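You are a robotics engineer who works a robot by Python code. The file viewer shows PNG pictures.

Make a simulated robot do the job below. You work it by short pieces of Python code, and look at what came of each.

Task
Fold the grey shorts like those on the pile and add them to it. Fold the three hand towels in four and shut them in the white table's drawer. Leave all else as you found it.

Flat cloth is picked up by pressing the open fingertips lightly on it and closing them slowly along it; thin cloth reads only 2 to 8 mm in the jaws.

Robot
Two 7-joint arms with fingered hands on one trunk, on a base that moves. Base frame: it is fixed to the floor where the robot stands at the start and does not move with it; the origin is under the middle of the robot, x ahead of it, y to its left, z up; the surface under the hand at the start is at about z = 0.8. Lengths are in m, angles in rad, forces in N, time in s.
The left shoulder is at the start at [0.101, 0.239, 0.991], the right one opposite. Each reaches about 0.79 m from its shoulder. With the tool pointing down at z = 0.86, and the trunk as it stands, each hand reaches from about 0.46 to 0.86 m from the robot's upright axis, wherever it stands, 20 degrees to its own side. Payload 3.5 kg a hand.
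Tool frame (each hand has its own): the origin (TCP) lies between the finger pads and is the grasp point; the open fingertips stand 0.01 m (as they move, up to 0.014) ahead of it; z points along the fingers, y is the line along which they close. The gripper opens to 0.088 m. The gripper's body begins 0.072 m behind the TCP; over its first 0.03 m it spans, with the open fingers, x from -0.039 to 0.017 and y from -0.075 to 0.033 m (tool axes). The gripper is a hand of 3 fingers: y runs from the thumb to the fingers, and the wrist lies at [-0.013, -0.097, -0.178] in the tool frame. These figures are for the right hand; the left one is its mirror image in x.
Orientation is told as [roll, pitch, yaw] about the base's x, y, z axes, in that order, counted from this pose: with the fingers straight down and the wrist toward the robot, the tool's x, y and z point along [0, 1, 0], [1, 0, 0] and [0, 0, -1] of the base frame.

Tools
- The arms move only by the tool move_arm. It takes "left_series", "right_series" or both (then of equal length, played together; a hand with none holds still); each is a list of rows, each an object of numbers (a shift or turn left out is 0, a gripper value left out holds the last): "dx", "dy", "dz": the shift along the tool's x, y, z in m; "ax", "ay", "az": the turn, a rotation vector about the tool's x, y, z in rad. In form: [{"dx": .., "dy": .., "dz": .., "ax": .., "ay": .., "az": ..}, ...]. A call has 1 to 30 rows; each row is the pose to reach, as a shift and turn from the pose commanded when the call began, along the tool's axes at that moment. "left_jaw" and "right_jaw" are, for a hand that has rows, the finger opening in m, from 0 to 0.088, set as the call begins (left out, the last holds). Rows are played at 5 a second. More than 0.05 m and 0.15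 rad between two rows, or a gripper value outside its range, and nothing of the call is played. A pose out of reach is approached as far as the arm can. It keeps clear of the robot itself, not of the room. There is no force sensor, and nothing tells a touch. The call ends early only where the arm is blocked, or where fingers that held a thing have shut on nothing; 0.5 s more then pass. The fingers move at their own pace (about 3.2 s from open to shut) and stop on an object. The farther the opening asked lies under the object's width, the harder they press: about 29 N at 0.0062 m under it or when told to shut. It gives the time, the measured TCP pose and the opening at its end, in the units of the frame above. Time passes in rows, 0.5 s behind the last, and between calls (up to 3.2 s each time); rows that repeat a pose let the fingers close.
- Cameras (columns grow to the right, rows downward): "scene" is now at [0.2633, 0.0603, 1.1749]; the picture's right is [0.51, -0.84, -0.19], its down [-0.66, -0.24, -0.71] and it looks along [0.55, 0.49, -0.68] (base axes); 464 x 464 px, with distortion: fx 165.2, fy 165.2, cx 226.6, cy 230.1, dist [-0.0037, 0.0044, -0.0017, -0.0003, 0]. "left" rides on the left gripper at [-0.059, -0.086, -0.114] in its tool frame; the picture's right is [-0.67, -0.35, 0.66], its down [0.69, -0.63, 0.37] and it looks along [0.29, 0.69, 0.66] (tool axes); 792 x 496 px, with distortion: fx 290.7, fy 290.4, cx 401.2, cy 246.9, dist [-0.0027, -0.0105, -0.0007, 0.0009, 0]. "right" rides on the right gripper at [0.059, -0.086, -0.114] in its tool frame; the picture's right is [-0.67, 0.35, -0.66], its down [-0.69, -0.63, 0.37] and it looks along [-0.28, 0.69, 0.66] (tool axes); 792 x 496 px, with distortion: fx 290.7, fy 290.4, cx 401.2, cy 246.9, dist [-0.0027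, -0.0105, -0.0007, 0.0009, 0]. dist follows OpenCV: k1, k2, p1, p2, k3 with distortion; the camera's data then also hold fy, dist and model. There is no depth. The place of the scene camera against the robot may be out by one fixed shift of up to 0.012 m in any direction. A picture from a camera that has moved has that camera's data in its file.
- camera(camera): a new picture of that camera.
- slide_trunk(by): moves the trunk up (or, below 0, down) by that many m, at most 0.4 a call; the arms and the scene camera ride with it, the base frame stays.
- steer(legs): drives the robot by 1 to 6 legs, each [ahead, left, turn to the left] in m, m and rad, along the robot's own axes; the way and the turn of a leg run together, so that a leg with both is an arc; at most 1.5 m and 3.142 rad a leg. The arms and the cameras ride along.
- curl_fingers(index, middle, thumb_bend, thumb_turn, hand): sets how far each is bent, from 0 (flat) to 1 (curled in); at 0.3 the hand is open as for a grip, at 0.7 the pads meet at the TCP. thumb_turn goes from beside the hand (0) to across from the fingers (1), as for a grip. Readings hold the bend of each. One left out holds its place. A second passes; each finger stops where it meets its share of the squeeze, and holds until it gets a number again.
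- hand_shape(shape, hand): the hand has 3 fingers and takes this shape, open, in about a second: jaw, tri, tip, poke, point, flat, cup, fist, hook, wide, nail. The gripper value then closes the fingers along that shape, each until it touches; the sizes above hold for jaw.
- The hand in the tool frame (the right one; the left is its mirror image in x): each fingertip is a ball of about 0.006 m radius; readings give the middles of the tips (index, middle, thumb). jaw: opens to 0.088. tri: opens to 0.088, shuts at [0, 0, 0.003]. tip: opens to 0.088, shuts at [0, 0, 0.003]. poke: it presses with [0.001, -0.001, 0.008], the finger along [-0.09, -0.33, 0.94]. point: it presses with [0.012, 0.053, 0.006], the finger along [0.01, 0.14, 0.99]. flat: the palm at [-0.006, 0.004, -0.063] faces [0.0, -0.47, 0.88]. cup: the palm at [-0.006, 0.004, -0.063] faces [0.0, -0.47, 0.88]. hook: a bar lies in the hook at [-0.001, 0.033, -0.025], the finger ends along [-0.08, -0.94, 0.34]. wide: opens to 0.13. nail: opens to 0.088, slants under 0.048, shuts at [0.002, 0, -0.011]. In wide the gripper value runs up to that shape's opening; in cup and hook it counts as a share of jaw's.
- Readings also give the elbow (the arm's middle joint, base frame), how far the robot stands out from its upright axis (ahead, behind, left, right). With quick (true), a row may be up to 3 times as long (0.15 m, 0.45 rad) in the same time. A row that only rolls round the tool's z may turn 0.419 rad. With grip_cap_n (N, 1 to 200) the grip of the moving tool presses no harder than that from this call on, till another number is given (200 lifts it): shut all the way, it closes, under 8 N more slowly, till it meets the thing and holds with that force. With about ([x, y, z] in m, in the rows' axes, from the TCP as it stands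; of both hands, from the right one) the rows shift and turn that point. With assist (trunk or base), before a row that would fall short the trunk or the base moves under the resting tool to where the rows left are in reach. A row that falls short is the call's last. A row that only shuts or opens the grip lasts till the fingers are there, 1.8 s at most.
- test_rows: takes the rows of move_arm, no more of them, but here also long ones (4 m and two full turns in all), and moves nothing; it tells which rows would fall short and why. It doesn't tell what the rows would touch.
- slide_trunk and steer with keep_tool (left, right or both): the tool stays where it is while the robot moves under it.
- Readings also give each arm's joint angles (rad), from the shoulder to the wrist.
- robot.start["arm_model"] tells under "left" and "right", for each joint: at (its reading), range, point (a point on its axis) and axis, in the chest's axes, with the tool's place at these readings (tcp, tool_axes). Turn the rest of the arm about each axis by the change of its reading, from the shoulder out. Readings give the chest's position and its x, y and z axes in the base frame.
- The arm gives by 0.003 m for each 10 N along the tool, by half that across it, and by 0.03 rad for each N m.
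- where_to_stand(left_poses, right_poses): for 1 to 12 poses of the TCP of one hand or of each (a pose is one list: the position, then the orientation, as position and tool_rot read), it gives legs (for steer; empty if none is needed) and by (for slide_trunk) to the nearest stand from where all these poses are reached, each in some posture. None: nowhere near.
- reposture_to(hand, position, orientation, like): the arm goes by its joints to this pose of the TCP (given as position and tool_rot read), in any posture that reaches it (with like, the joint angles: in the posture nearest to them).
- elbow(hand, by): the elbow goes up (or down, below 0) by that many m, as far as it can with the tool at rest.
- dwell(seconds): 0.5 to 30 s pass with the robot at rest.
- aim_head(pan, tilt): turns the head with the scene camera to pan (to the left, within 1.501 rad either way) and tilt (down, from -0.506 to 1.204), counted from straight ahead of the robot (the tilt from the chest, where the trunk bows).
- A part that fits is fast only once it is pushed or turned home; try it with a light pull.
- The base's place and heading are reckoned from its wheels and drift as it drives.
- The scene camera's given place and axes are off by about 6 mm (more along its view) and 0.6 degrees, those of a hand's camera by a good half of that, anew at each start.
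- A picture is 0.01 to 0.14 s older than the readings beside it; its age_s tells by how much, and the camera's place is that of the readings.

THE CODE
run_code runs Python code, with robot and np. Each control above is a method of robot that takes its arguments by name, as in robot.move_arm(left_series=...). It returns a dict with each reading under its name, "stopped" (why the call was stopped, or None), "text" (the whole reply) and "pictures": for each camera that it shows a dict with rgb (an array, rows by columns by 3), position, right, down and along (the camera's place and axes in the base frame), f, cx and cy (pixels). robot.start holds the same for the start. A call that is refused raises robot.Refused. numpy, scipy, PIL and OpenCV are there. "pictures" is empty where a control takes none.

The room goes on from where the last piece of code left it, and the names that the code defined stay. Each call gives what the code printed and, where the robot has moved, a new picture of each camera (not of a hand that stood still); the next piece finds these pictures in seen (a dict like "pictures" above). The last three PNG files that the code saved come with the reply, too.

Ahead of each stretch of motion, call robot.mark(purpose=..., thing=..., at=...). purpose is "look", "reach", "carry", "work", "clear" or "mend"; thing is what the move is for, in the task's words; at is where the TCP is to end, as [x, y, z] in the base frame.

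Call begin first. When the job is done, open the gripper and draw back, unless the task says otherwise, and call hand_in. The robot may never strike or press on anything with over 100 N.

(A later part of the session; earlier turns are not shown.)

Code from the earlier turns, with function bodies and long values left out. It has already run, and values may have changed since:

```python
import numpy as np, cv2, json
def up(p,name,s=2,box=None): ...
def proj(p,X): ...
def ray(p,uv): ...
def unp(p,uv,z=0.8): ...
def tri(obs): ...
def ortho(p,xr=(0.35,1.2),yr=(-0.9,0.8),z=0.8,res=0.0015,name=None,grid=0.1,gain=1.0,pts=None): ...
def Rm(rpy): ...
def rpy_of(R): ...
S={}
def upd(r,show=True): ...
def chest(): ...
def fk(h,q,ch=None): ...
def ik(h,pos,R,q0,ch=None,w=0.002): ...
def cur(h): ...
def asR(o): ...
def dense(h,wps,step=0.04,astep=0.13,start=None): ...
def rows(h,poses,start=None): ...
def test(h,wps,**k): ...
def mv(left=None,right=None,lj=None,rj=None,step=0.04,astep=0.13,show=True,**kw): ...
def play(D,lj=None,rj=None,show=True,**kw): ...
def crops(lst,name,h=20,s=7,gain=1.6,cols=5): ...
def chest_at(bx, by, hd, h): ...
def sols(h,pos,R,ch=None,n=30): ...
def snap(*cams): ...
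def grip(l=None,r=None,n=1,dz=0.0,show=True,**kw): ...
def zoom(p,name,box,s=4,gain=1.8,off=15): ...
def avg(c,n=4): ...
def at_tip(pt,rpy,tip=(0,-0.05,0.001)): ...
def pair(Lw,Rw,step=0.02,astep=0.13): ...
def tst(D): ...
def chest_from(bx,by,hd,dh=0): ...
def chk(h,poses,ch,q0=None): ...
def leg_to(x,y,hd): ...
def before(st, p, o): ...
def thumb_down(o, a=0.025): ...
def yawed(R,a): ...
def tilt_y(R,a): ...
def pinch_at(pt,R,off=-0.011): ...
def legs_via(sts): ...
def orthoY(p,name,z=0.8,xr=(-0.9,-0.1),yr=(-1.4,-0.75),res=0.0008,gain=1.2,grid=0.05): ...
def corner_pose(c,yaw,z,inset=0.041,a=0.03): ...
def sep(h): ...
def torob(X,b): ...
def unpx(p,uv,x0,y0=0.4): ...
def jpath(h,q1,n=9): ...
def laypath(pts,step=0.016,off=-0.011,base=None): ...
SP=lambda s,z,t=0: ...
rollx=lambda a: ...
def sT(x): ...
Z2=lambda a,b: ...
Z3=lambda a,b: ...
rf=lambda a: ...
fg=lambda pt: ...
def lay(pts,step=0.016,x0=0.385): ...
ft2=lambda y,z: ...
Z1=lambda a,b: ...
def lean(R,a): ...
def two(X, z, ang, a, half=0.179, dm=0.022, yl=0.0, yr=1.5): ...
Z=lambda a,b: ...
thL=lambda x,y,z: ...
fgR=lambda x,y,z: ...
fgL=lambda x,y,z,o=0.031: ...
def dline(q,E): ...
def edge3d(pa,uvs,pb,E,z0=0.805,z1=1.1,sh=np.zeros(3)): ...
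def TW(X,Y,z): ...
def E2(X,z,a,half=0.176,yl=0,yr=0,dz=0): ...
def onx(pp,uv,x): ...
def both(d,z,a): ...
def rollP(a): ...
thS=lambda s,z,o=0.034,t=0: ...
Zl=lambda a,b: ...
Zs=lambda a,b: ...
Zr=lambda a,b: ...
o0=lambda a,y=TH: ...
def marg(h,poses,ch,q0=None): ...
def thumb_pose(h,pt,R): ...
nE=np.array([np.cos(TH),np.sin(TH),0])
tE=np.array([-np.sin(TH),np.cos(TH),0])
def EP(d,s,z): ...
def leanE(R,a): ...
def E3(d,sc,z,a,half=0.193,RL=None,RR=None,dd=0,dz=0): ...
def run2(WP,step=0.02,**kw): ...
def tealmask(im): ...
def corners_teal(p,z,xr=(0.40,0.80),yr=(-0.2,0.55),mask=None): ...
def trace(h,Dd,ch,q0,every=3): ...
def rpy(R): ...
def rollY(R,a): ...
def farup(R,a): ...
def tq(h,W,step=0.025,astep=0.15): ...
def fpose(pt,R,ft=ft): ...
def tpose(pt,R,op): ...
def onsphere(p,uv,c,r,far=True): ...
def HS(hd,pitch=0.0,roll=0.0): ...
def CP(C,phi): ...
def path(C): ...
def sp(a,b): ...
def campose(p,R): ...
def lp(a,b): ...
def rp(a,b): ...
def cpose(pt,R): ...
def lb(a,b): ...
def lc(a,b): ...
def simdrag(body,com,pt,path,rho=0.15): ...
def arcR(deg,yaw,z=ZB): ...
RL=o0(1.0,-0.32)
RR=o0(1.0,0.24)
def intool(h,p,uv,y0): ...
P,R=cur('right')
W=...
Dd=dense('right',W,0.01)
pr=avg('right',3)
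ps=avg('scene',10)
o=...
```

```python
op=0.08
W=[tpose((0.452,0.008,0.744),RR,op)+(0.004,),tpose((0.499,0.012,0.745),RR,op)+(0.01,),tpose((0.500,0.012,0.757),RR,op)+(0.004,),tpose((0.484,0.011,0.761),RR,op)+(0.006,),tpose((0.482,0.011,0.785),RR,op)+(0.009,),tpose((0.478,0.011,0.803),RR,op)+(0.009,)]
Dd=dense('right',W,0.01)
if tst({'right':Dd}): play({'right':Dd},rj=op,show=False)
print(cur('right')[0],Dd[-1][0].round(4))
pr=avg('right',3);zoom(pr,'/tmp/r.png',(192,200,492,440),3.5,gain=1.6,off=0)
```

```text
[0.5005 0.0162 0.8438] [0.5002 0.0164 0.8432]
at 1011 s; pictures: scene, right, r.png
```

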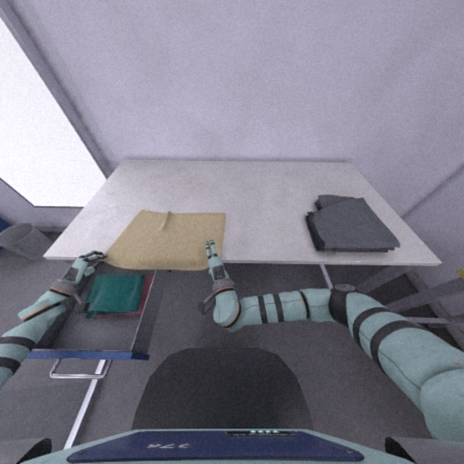

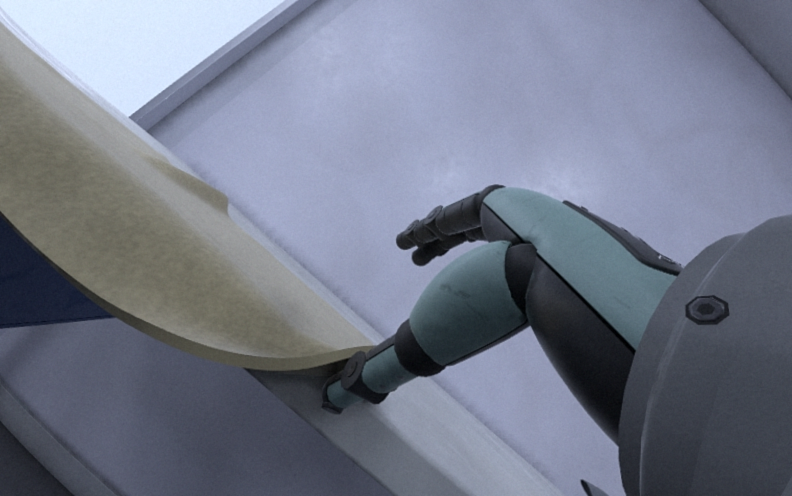

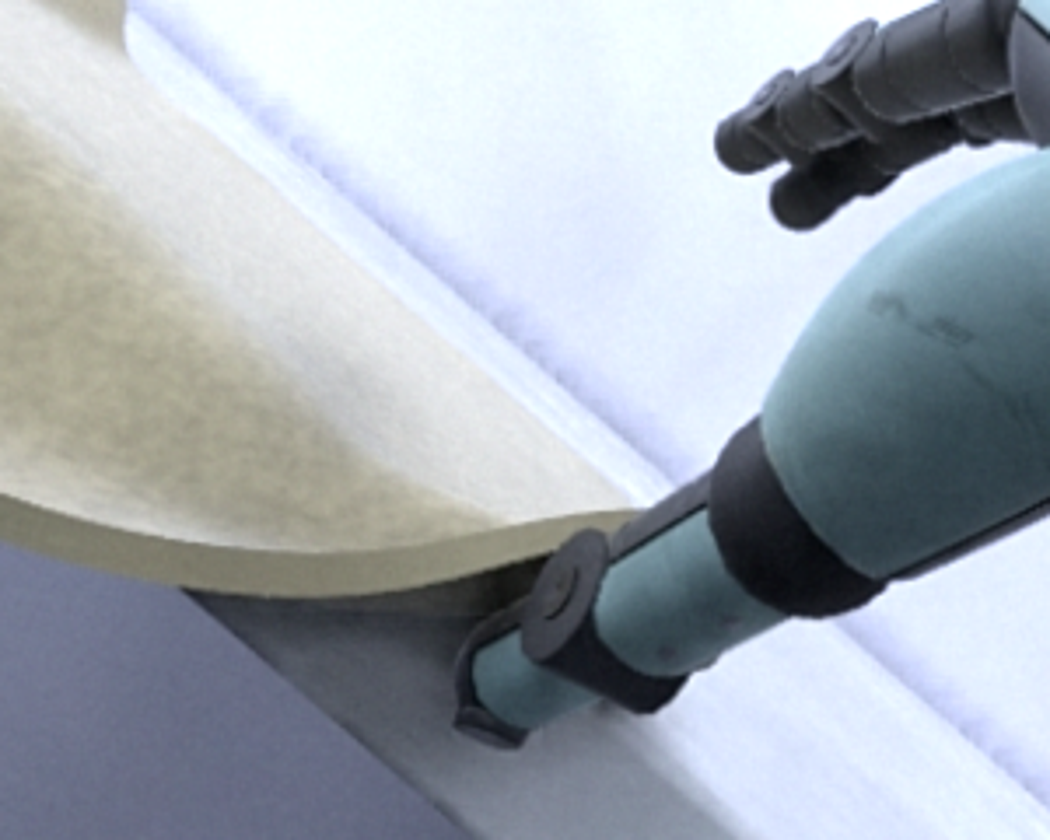

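```python
P,R=cur('right');o=R.T@(pr['position']-P)
for nm,q_ in [('hem',(630,518)),('hem',(540,540)),('hem',(420,570)),('IP disc',(565,590))]:
    d=R.T@ray(pr,(192+q_[0]/3.5,200+q_[1]/3.5))[0]
    print(nm,[(o+(x0-o[0])/d[0]*d).round(3).tolist() for x0 in (0.03,0.02,0.01,0.0)])
    print('   world',[(P+R@(o+(x0-o[0])/d[0]*d)).round(3).tolist() for x0 in (0.03,0.02,0.01,0.0)])
print(S['right_fingertips'],(P+R@np.array(S['right_fingertips'][2])).round(3))
ps=avg('scene',10);zoom(ps,'/tmp/s.png',(195,240,235,280),24,gain=1.7,off=10)
```

```text
hem [[0.03, -0.058, -0.06], [0.02, -0.049, -0.041], [0.01, -0.039, -0.023], [0.0, -0.029, -0.004]]
   world [[0.414, 0.026, 0.827], [0.436, 0.021, 0.825], [0.459, 0.016, 0.823], [0.482, 0.012, 0.821]]
hem [[0.03, -0.059, -0.05], [0.02, -0.049, -0.027], [0.01, -0.039, -0.005], [0.0, -0.029, 0.018]]
   world [[0.422, 0.028, 0.822], [0.448, 0.024, 0.818], [0.474, 0.02, 0.814], [0.499, 0.016, 0.81]]
hem [[0.03, -0.059, -0.032], [0.02, -0.049, -0.003], [0.01, -0.04, 0.026], [0.0, -0.03, 0.054]]
   world [[0.437, 0.031, 0.812], [0.467, 0.029, 0.804], [0.498, 0.026, 0.797], [0.529, 0.023, 0.789]]
IP disc [[0.03, -0.063, -0.057], [0.02, -0.055, -0.037], [0.01, -0.047, -0.017], [0.0, -0.039, 0.003]]
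   world [[0.414, 0.026, 0.822], [0.437, 0.021, 0.818], [0.46, 0.017, 0.814], [0.483, 0.012, 0.81]]
[[0.0052, 0.0466, 0.0026], [-0.0099, 0.0459, 0.0026], [-0.0001, -0.047, 0.0023]] [0.478 0.011 0.803]
at 1011 s; pictures: s.png
```

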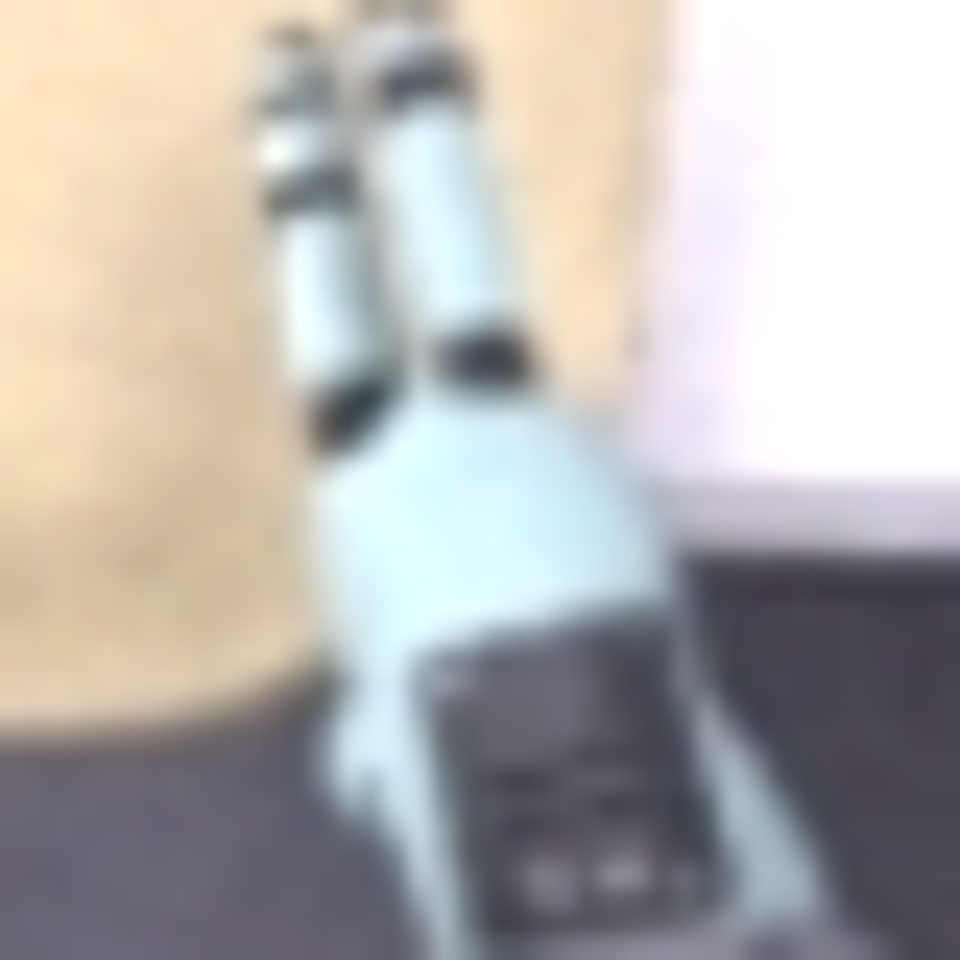

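```python
pR,_=cur('right');tr=tpose((0.479,0.011,0.806),RR,0.004)[0]
n=15
play({'right':[(pR+(tr-pR)*(i+1)/n,RR) for i in range(n)]},rj=0.0,show=False);print(sep('left'),sep('right'),cur('right')[0])
pr=avg('right',2);zoom(pr,'/tmp/r.png',(192,200,492,440),3.5,gain=1.6,off=0)
```

```text
(0.0115, -0.0041) (0.0111, -0.0059) [0.4816 0.0122 0.8136]
at 1015 s; pictures: scene, right, r.png
```

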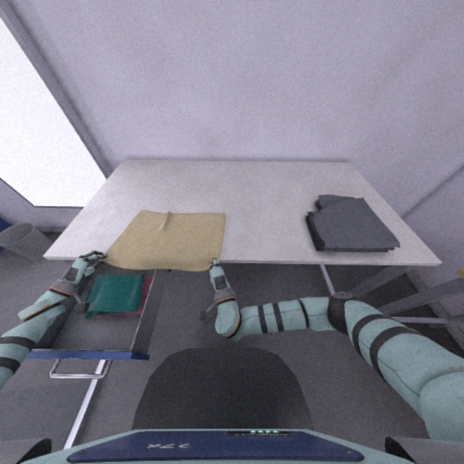

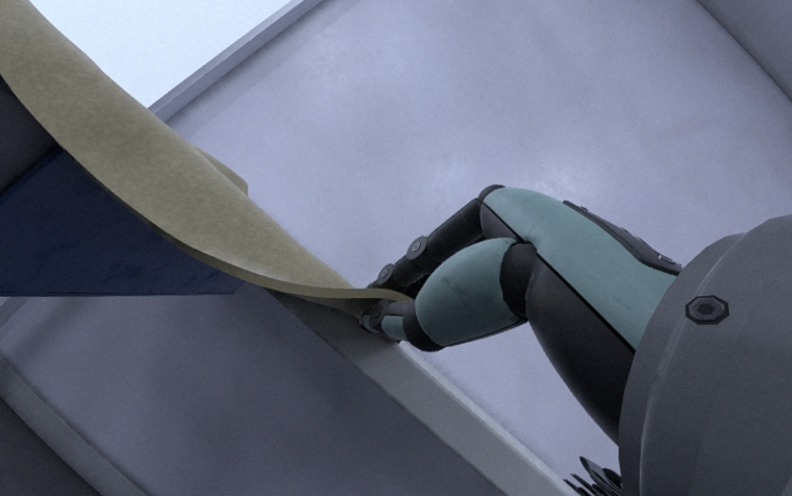

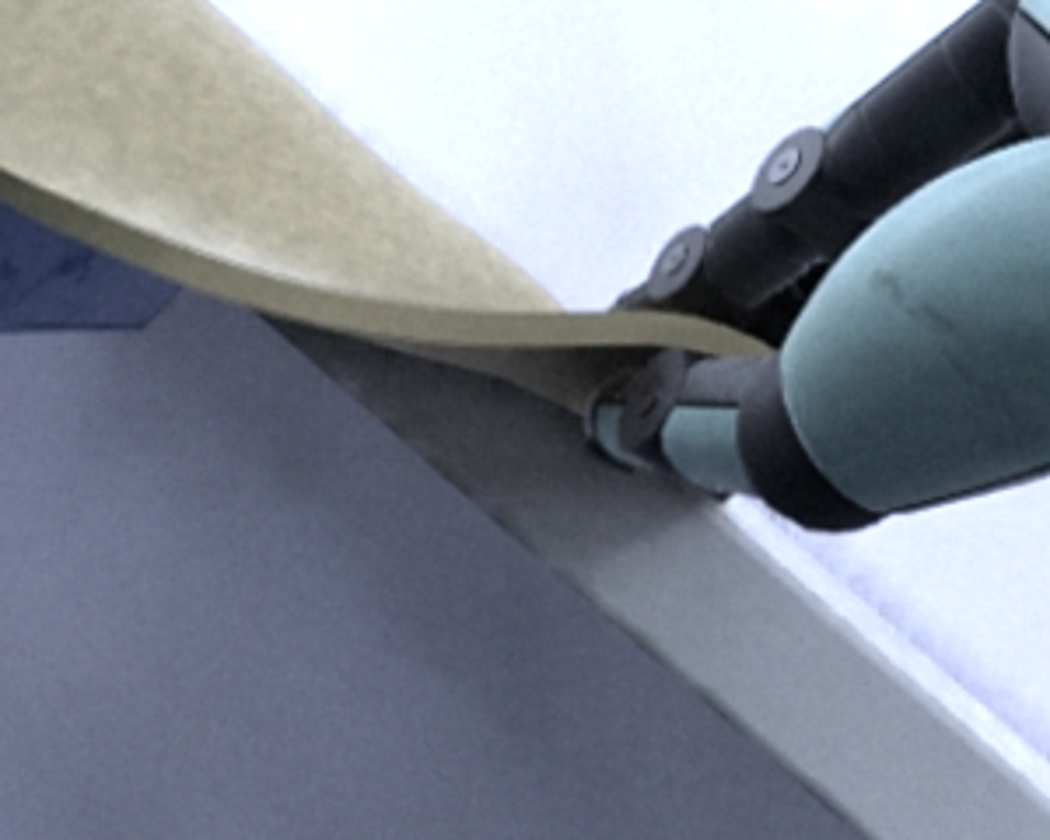

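```python
h=0.203;dz=-0.0045
WP=[E3(-0.01,0.21,0.88,0.05,0.201,RL,RR,dz=dz*0.5,dd=0.003),E3(-0.01,0.205,1.0,0.22,h,RL,RR,dz=dz),E3(-0.025,0.2,1.10,0.35,h,RL,RR,dz=dz),E3(-0.04,0.2,1.10,0.35,h,RL,RR,dz=dz),E3(-0.042,0.2,1.064,0.35,h,RL,RR,dz=dz)]
D=pair([w[0] for w in WP],[w[1] for w in WP],0.02)
trace('left',D['left'],None,S['left_joint angles'],5);trace('right',D['right'],None,S['right_joint angles'],5)
robot.mark(purpose='work',thing='beige hand towel',at=WP[-1][0][0].round(3).tolist())
print(run2(WP,0.017));print(sep('left'),sep('right'))
```

```text
[0.513 0.411 0.835] 0.0 m1.02 [-0.13  0.81  0.03  1.48 -0.24  0.64  0.7 ] [0.06 0.43 0.95]
   [0.514 0.41  0.914] 0.0 m0.76 [-0.24  1.04  0.09  1.76 -0.09  0.35  0.96] [0.05 0.48 1.01]
   [0.512 0.407 0.998] 0.0 m0.58 [-0.42  1.37  0.27  1.94  0.1   0.14  1.22] [0.05 0.51 1.11]
   [0.5   0.404 1.081] 0.0 m0.06 [-1.09  1.62  0.97  2.    0.17  0.13  1.51] [0.05 0.51 1.22]
   [0.481 0.404 1.061] 0.0 m0.23 [-0.92  1.51  0.83  2.05 -0.59  0.15  2.18] [0.03 0.51 1.19]
min marg 0.05 maxerr 0.000
   [0.483 0.012 0.831] 0.0 m0.68 [ 0.8   0.38 -1.55  1.73 -0.5  -1.69  2.32] [ 0.29 -0.32  0.93]
   [0.49  0.008 0.92 ] 0.0 m0.48 [ 0.88  0.45 -1.39  2.04 -0.21 -1.74  2.08] [ 0.31 -0.34  0.96]
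   [0.492 0.003 1.007] 0.0 m0.27 [ 0.94  0.43 -1.12  2.24  0.19 -1.89  1.88] [ 0.33 -0.33  0.98]
   [ 4.80e-01 -1.00e-03  1.09e+00] 0.0 m0.18 [ 0.99  0.25 -0.79  2.33  0.6  -2.22  1.74] [ 0.34 -0.28  0.98]
   [ 4.60e-01 -1.00e-03  1.07e+00] 0.0 m0.14 [ 0.93  0.24 -0.85  2.38  0.57 -2.27  1.78] [ 0.33 -0.28  0.96]
min marg 0.14 maxerr 0.000
t 1020.3 stopped None
  left [0.482, 0.4042, 1.0613] [-0.119, -0.656, -0.236] gap 0.0 q [-0.991, 1.522, 0.89, 2.058, -0.431, 0.152, 2.037] elb [0.029, 0.509, 1.202]
  right [0.4602, 0.0001, 1.0701] [0.126, -0.66, 0.147] gap 0.0 q [0.92, 0.215, -0.84, 2.393, 0.564, -2.288, 1.759] elb [0.327, -0.271, 0.958]
  base [0.0391, -0.025, -0.016] trunk [-0.237, 0.217] chest [0.0527, -0.023, 1.1591] [0.9914, -0.0169, -0.1294] out [0.45, 0.26, 0.6, 0.32]
True
(0.0109, -0.0044) (0.0086, -0.005)
at 1020 s; pictures: scene, right, left
```

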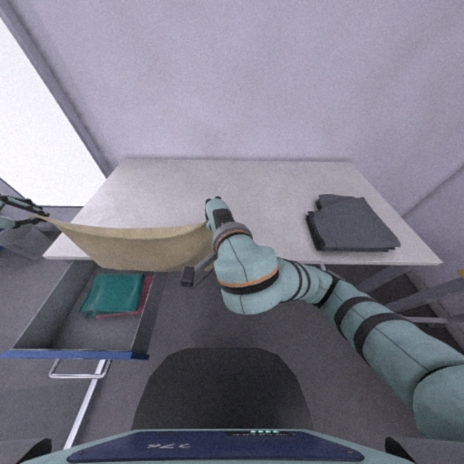

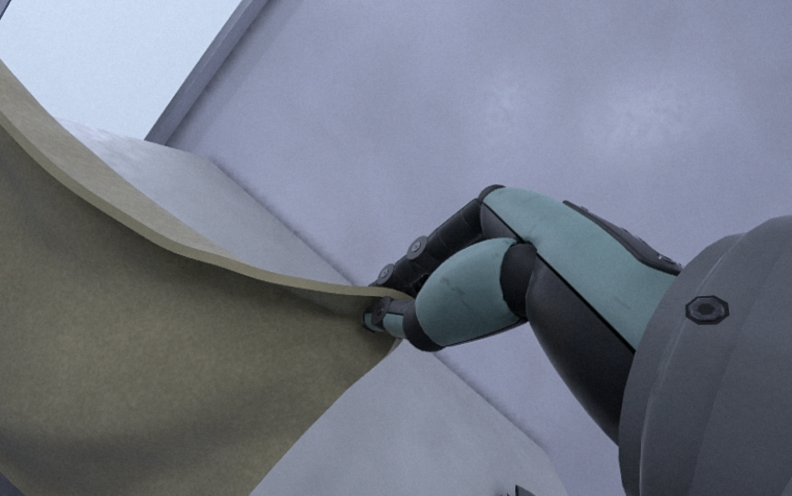

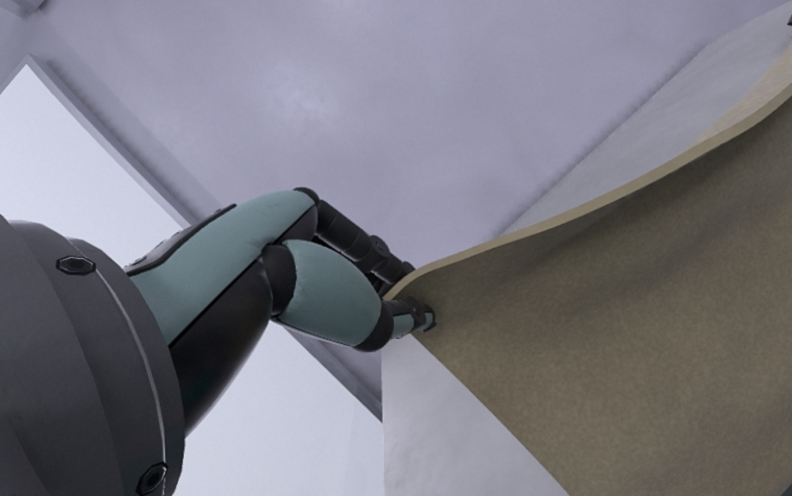

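```python
ps=avg('scene',6)
zoom(ps,'/tmp/s.png',(0,170,250,310),4.6,gain=1.6,off=10)
```

```text
at 1022 s; pictures: s.png
```

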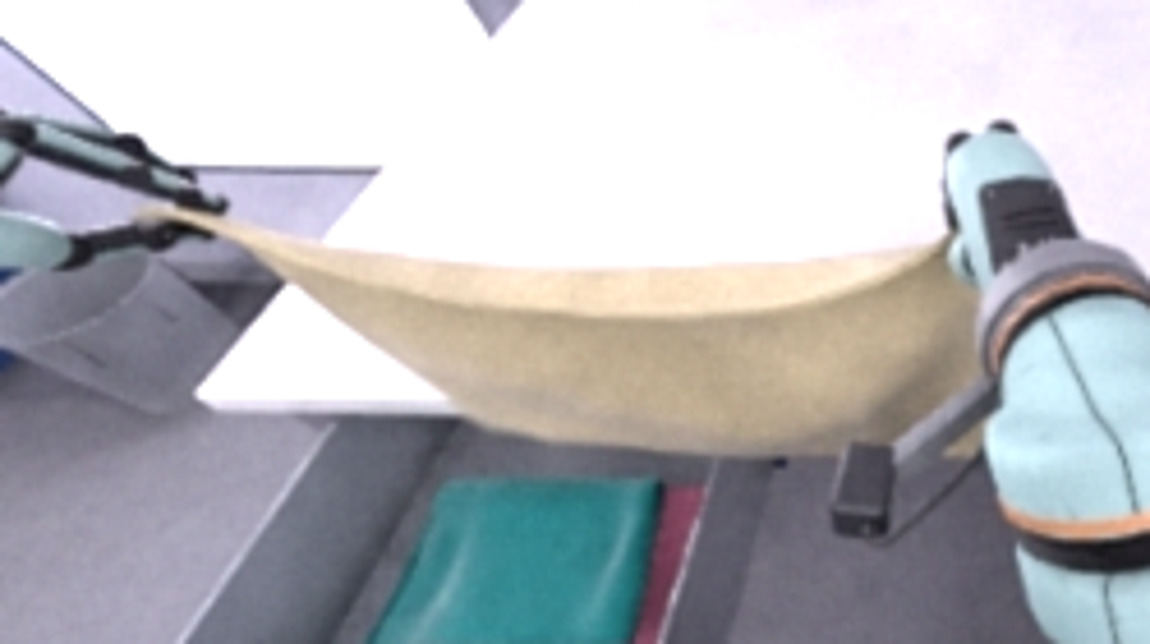

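```python
h=0.2095
print(run2([E3(-0.04,0.2,1.062,0.48,h,RL,RR,dz=dz)],0.003));print(sep('left'),sep('right'))
ps=avg('scene',4)
zoom(ps,'/tmp/s.png',(0,170,250,310),4.6,gain=1.6,off=10)
```

```text
t 1024.3 stopped None
  left [0.4822, 0.4107, 1.059] [-0.148, -0.536, -0.216] gap 0.0 q [-1.143, 1.593, 1.031, 2.005, -0.709, 0.234, 2.367] elb [0.042, 0.507, 1.227]
  right [0.4618, -0.0069, 1.0676] [0.148, -0.531, 0.127] gap 0.0 q [0.873, 0.126, -0.709, 2.372, 0.724, -2.398, 1.728] elb [0.315, -0.251, 0.948]
  base [0.0391, -0.025, -0.016] trunk [-0.237, 0.217] chest [0.0518, -0.0227, 1.1608] [0.9917, -0.0169, -0.1272] out [0.46, 0.26, 0.6, 0.3]
True
(0.0109, -0.0043) (0.0086, -0.005)
at 1025 s; pictures: scene, right, left, s.png
```

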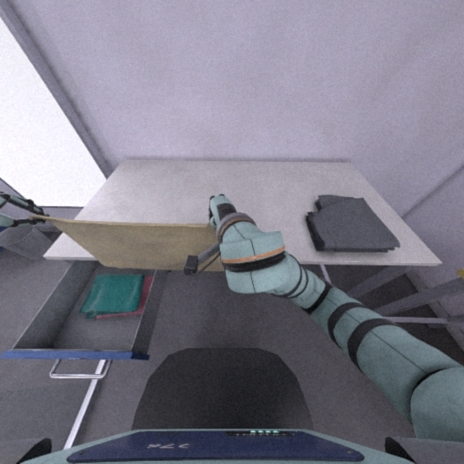

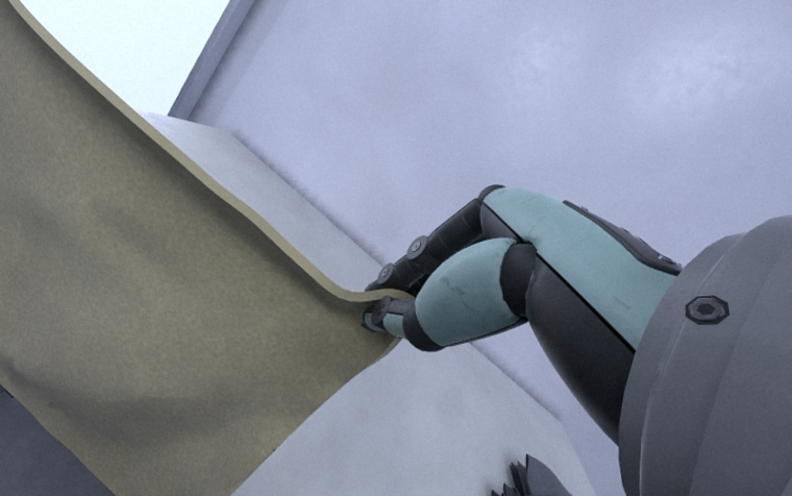

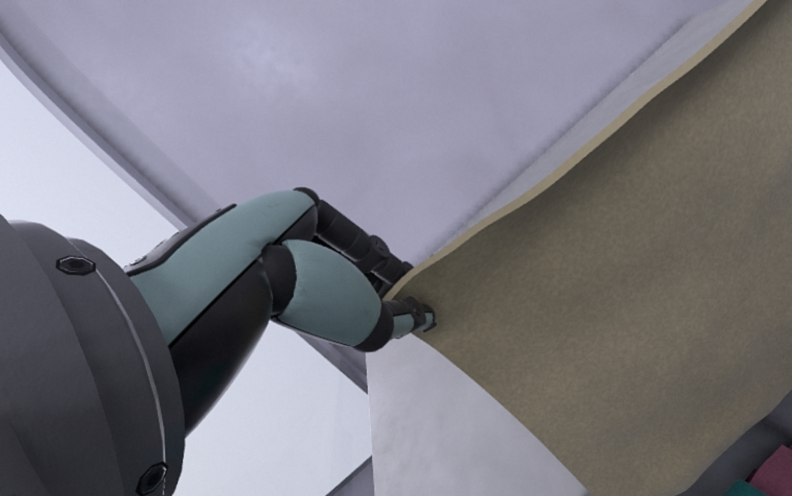

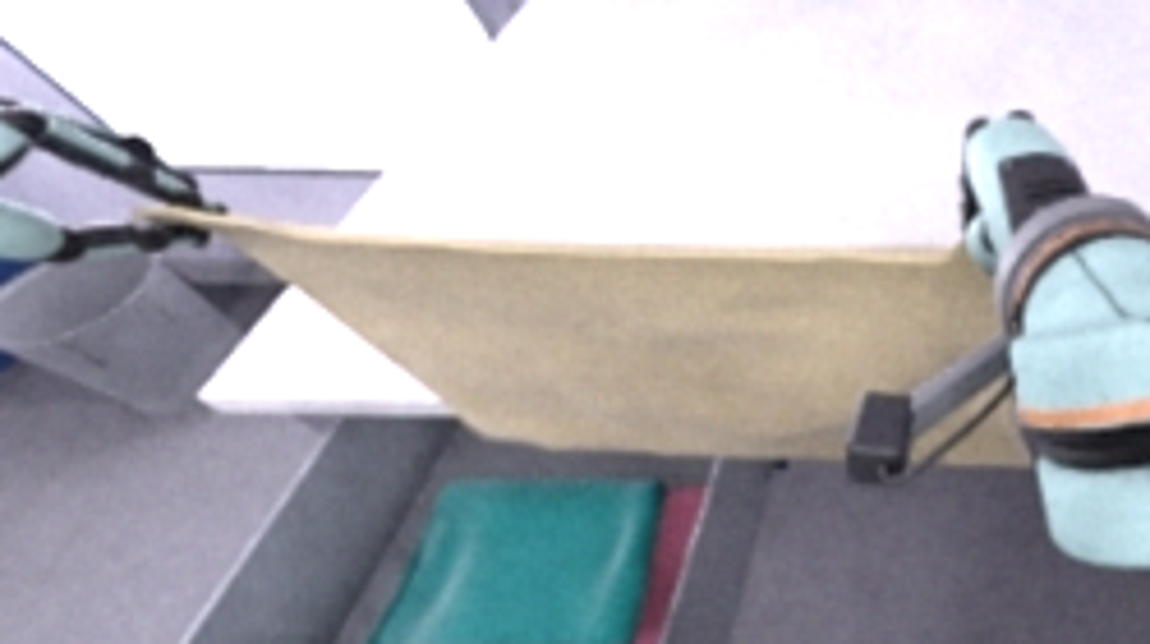

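```python
WP2=[E3(-0.02,0.2,1.054,0.48,h,RL,RR,dz=dz),E3(0.03,0.2,1.037,0.48,h,RL,RR,dz=dz),E3(0.11,0.2,1.005,0.52,h,RL,RR,dz=dz),E3(0.20,0.2,0.955,0.55,h,RL,RR,dz=dz)]
WP3=[E3(0.175,0.2,0.94,0.45,h,RL,RR,dz=dz),E3(0.11,0.2,0.925,0.3,h,RL,RR),E3(0.06,0.2,0.885,0.15,h,RL,RR),E3(0.035,0.2,0.832,0.0,h,RL,RR)]
WP=WP2+WP3;D=pair([w[0] for w in WP],[w[1] for w in WP],0.02)
trace('left',D['left'],None,S['left_joint angles'],4);print(tst(D))
robot.mark(purpose='work',thing='beige hand towel',at=WP2[-1][0][0].round(3).tolist())
print(run2(WP2,0.014));print(sep('left'),sep('right'))
ps=avg('scene',4)
ortho(ps,(0.42,0.8),(-0.1,0.55),0.804,0.0007,'/tmp/o.png',grid=0.05)
```

```text
[0.493 0.41  1.055] 0.0 m0.08 [-1.07  1.64  0.95  1.96 -0.68  0.22  2.35] [0.06 0.51 1.22]
   [0.553 0.407 1.034] 0.0 m0.70 [-0.31  1.79  0.16  1.81 -0.44  0.17  2.18] [0.12 0.51 1.22]
   [0.617 0.404 1.008] 0.0 m0.46 [ 0.65  1.64 -0.73  1.62 -0.92  0.26  2.55] [0.18 0.51 1.18]
   [0.678 0.401 0.977] 0.0 m0.50 [ 0.86  1.4  -0.86  1.33 -1.07  0.39  2.5 ] [0.24 0.48 1.14]
   [0.71  0.399 0.944] 0.0 m0.71 [ 0.86  1.21 -0.78  1.12 -1.04  0.43  2.29] [0.27 0.46 1.1 ]
   [0.649 0.402 0.929] 0.0 m0.92 [ 0.41  1.21 -0.37  1.42 -0.92  0.27  2.08] [0.19 0.48 1.05]
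   [0.595 0.405 0.897] 0.0 m0.99 [ 0.1   0.94  0.01  1.52 -0.92  0.38  1.7 ] [0.13 0.46 0.98]
   [0.557 0.407 0.835] 0.0 m0.98 [ 0.04  0.58  0.25  1.36 -0.89  0.75  1.08] [0.1  0.39 0.91]
min marg 0.08 maxerr 0.000
True
t 1029.7 stopped None
  left [0.7235, 0.3987, 0.9512] [-0.155, -0.459, -0.213] gap 0.0 q [1.009, 1.246, -0.986, 1.08, -0.93, 0.449, 2.293] elb [0.286, 0.456, 1.123]
  right [0.7023, -0.0188, 0.9618] [0.173, -0.471, 0.124] gap 0.0 q [1.122, 0.398, -0.82, 1.442, 0.494, -1.147, 1.386] elb [0.369, -0.3089, 1.025]
  base [0.0391, -0.025, -0.016] trunk [-0.237, 0.217] chest [0.0547, -0.0234, 1.1607] [0.9914, -0.0168, -0.1297] out [0.7, 0.26, 0.56, 0.35]
True
(0.0112, -0.0042) (0.0086, -0.005)
at 1030 s; pictures: scene, right, left, o.png
```

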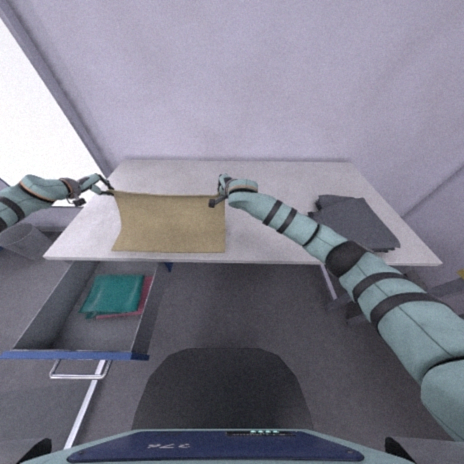

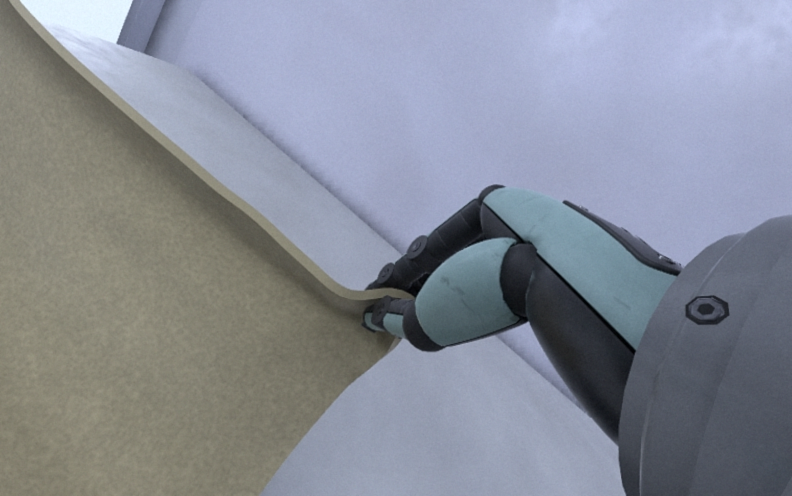

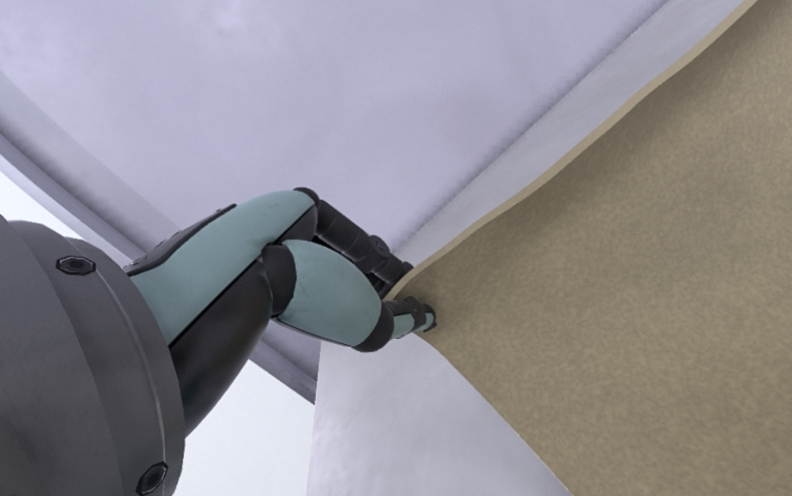

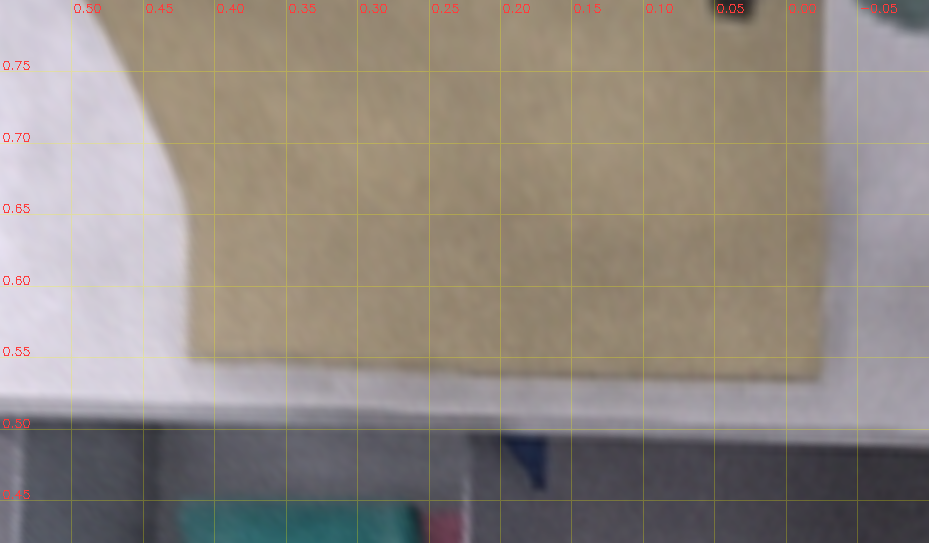

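```python
WP3=[E3(0.178,0.2,0.94,0.45,h,RL,RR,dz=dz),E3(0.118,0.199,0.925,0.3,h,RL,RR,dz=dz*0.6),E3(0.073,0.198,0.885,0.15,h,RL,RR,dd=0.001,dz=dz*0.3),E3(0.051,0.198,0.85,0.05,0.209,RL,RR,dd=0.001),E3(0.049,0.198,0.833,-0.03,0.208,RL,RR,dd=0.001)]
robot.mark(purpose='work',thing='beige hand towel',at=WP3[-1][0][0].round(3).tolist())
print(run2(WP3,0.014));print(sep('left'),sep('right'))
ps=avg('scene',4);pl=avg('left',2);pr=avg('right',2)
ortho(ps,(0.42,0.8),(-0.1,0.55),0.807,0.0007,'/tmp/o.png',grid=0.05)
zoom(pl,'/tmp/l.png',(300,100,792,450),2.4,gain=1.6,off=0)
zoom(pr,'/tmp/r.png',(0,100,492,450),2.4,gain=1.7,off=0)
```

```text
t 1034.1 stopped None
  left [0.5707, 0.4028, 0.836] [0.014, -1.026, -0.335] gap 0.0 q [0.07, 0.6, 0.208, 1.339, -0.791, 0.735, 0.995] elb [0.115, 0.389, 0.91]
  right [0.5472, -0.0123, 0.8367] [-0.023, -1.023, 0.26] gap 0.0 q [0.576, 0.36, -1.145, 1.63, -0.894, -1.159, 2.056] elb [0.239, -0.333, 0.9]
  base [0.0391, -0.025, -0.016] trunk [-0.237, 0.217] chest [0.0522, -0.0236, 1.1604] [0.9917, -0.0168, -0.1278] out [0.54, 0.26, 0.57, 0.37]
True
(0.0114, -0.0041) (0.0086, -0.005)
at 1034 s; pictures: scene, right, left, o.png, l.png, r.png
```

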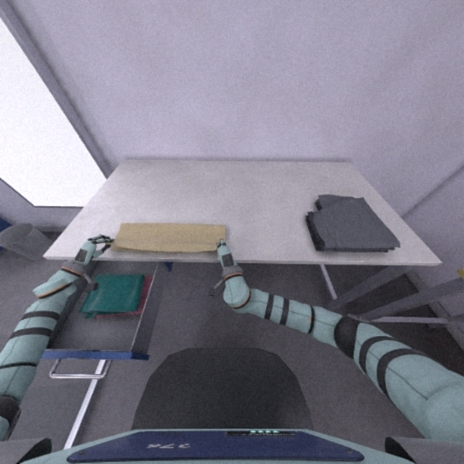

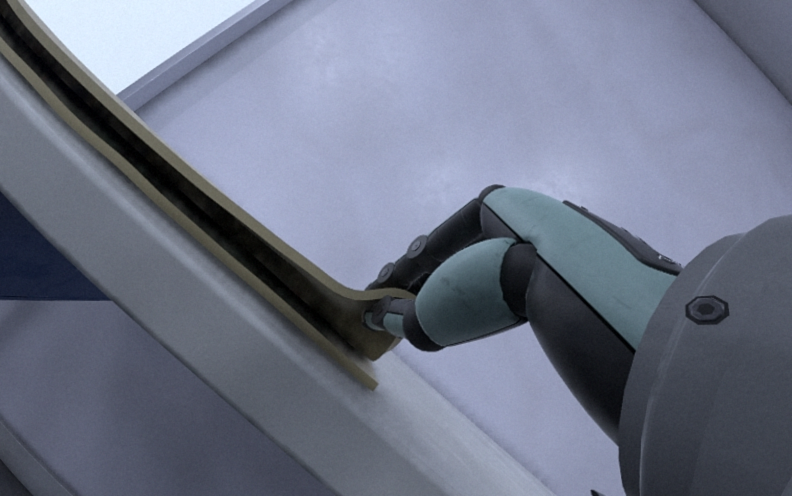

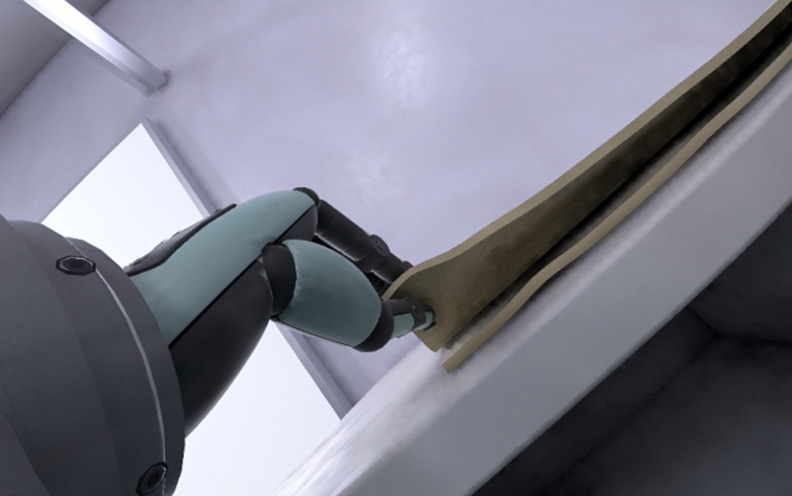

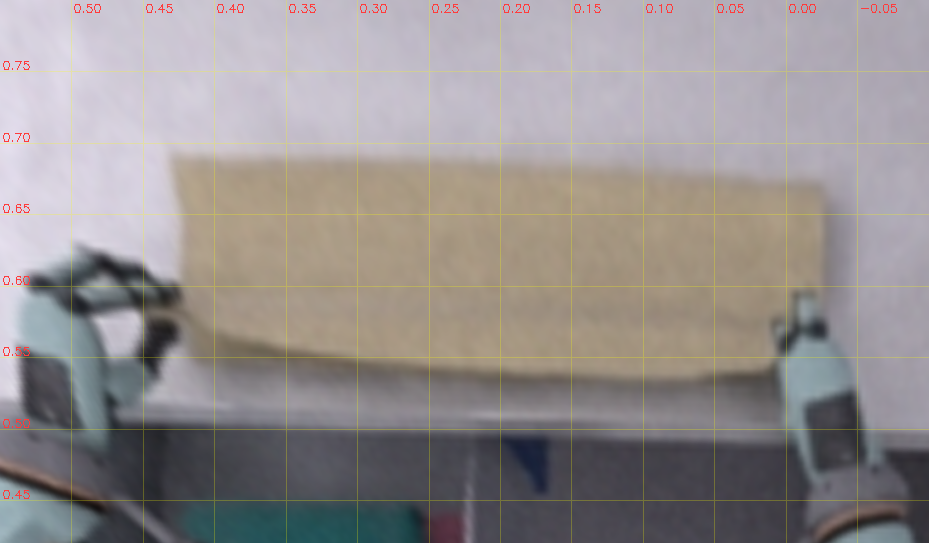

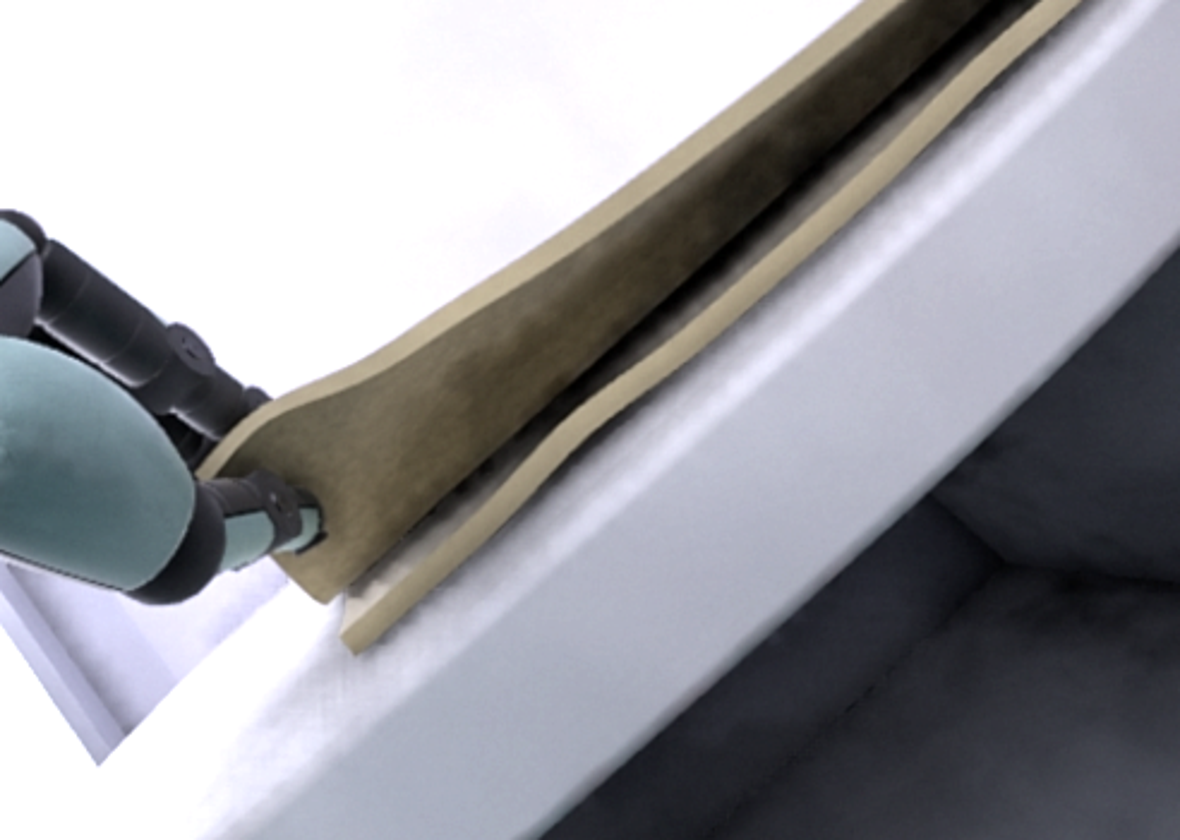

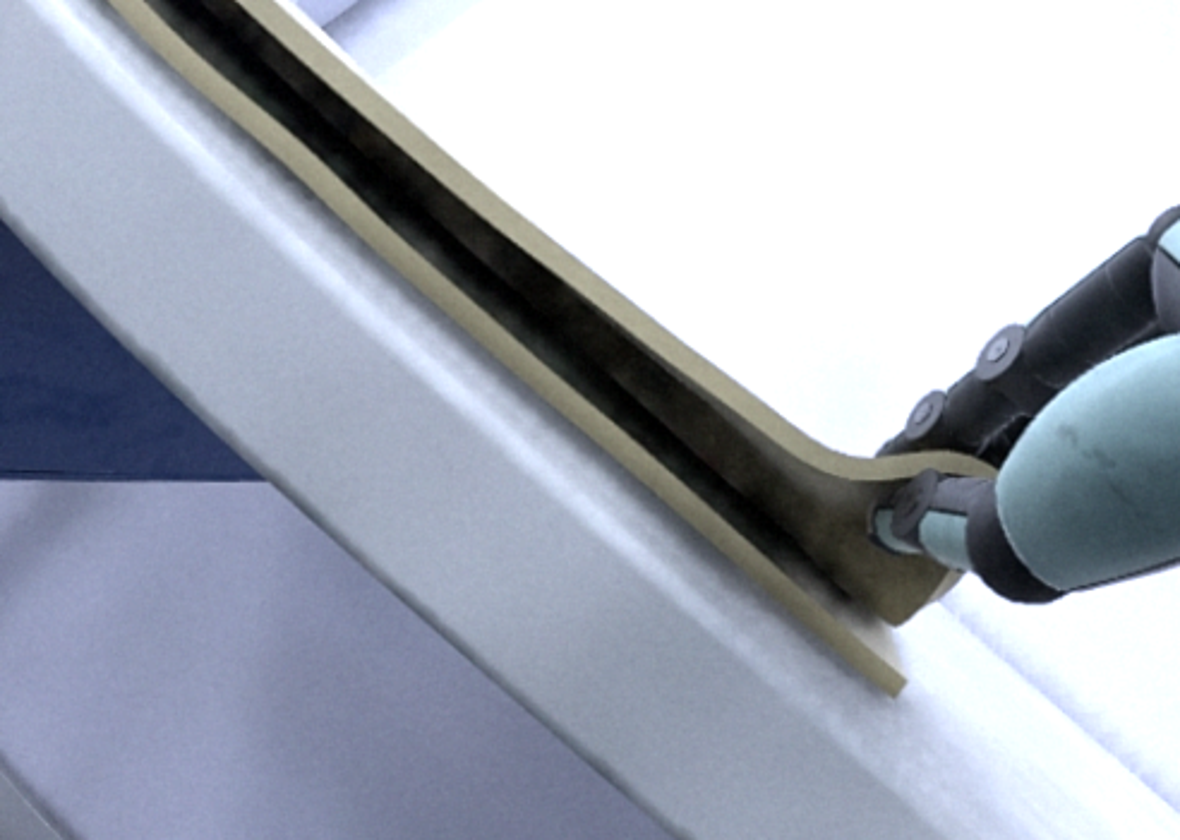

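```python
robot.mark(purpose='clear',thing='beige hand towel',at=[0.51,0.42,0.866])
grip(l=0.028,r=0.028,n=4,show=False)
pL,RL_=cur('left');pR,RR_=cur('right')
D=pair([(pL-0.035*nE+0.008*tE,RL_,0.012),(pL-0.06*nE+0.015*tE+[0,0,0.03],o0(0.9,-0.35),0.02)],[(pR-0.03*nE-0.008*tE,RR_,0.012),(pR-0.05*nE-0.03*tE+[0,0,0.03],o0(0.85,0.45),0.02)])
if tst(D): play(D)
ps=avg('scene',6);pl=avg('left',2);pr=avg('right',2)
ortho(ps,(0.42,0.8),(-0.1,0.55),0.808,0.0007,'/tmp/o.png',grid=0.05)
zoom(pl,'/tmp/l.png',(300,50,792,400),2.4,gain=1.6,off=0)
zoom(pr,'/tmp/r.png',(0,30,492,430),2.4,gain=1.7,off=0)
```

```text
t 1037.8 stopped None
  left [0.5115, 0.4206, 0.8659] [-0.002, -0.901, -0.349] gap 0.029 q [-0.166, 0.787, 0.216, 1.602, -0.756, 0.6, 1.241] elb [0.052, 0.433, 0.952]
  right [0.496, -0.0406, 0.8668] [0.003, -0.848, 0.449] gap 0.0297 q [0.581, 0.649, -1.157, 2.04, -0.539, -1.031, 1.784] elb [0.237, -0.413, 0.935]
  base [0.0391, -0.025, -0.016] trunk [-0.237, 0.217] chest [0.0516, -0.0239, 1.1609] [0.9918, -0.0168, -0.1269] out [0.49, 0.26, 0.58, 0.45]
at 1038 s; pictures: scene, right, left, o.png, l.png, r.png
```

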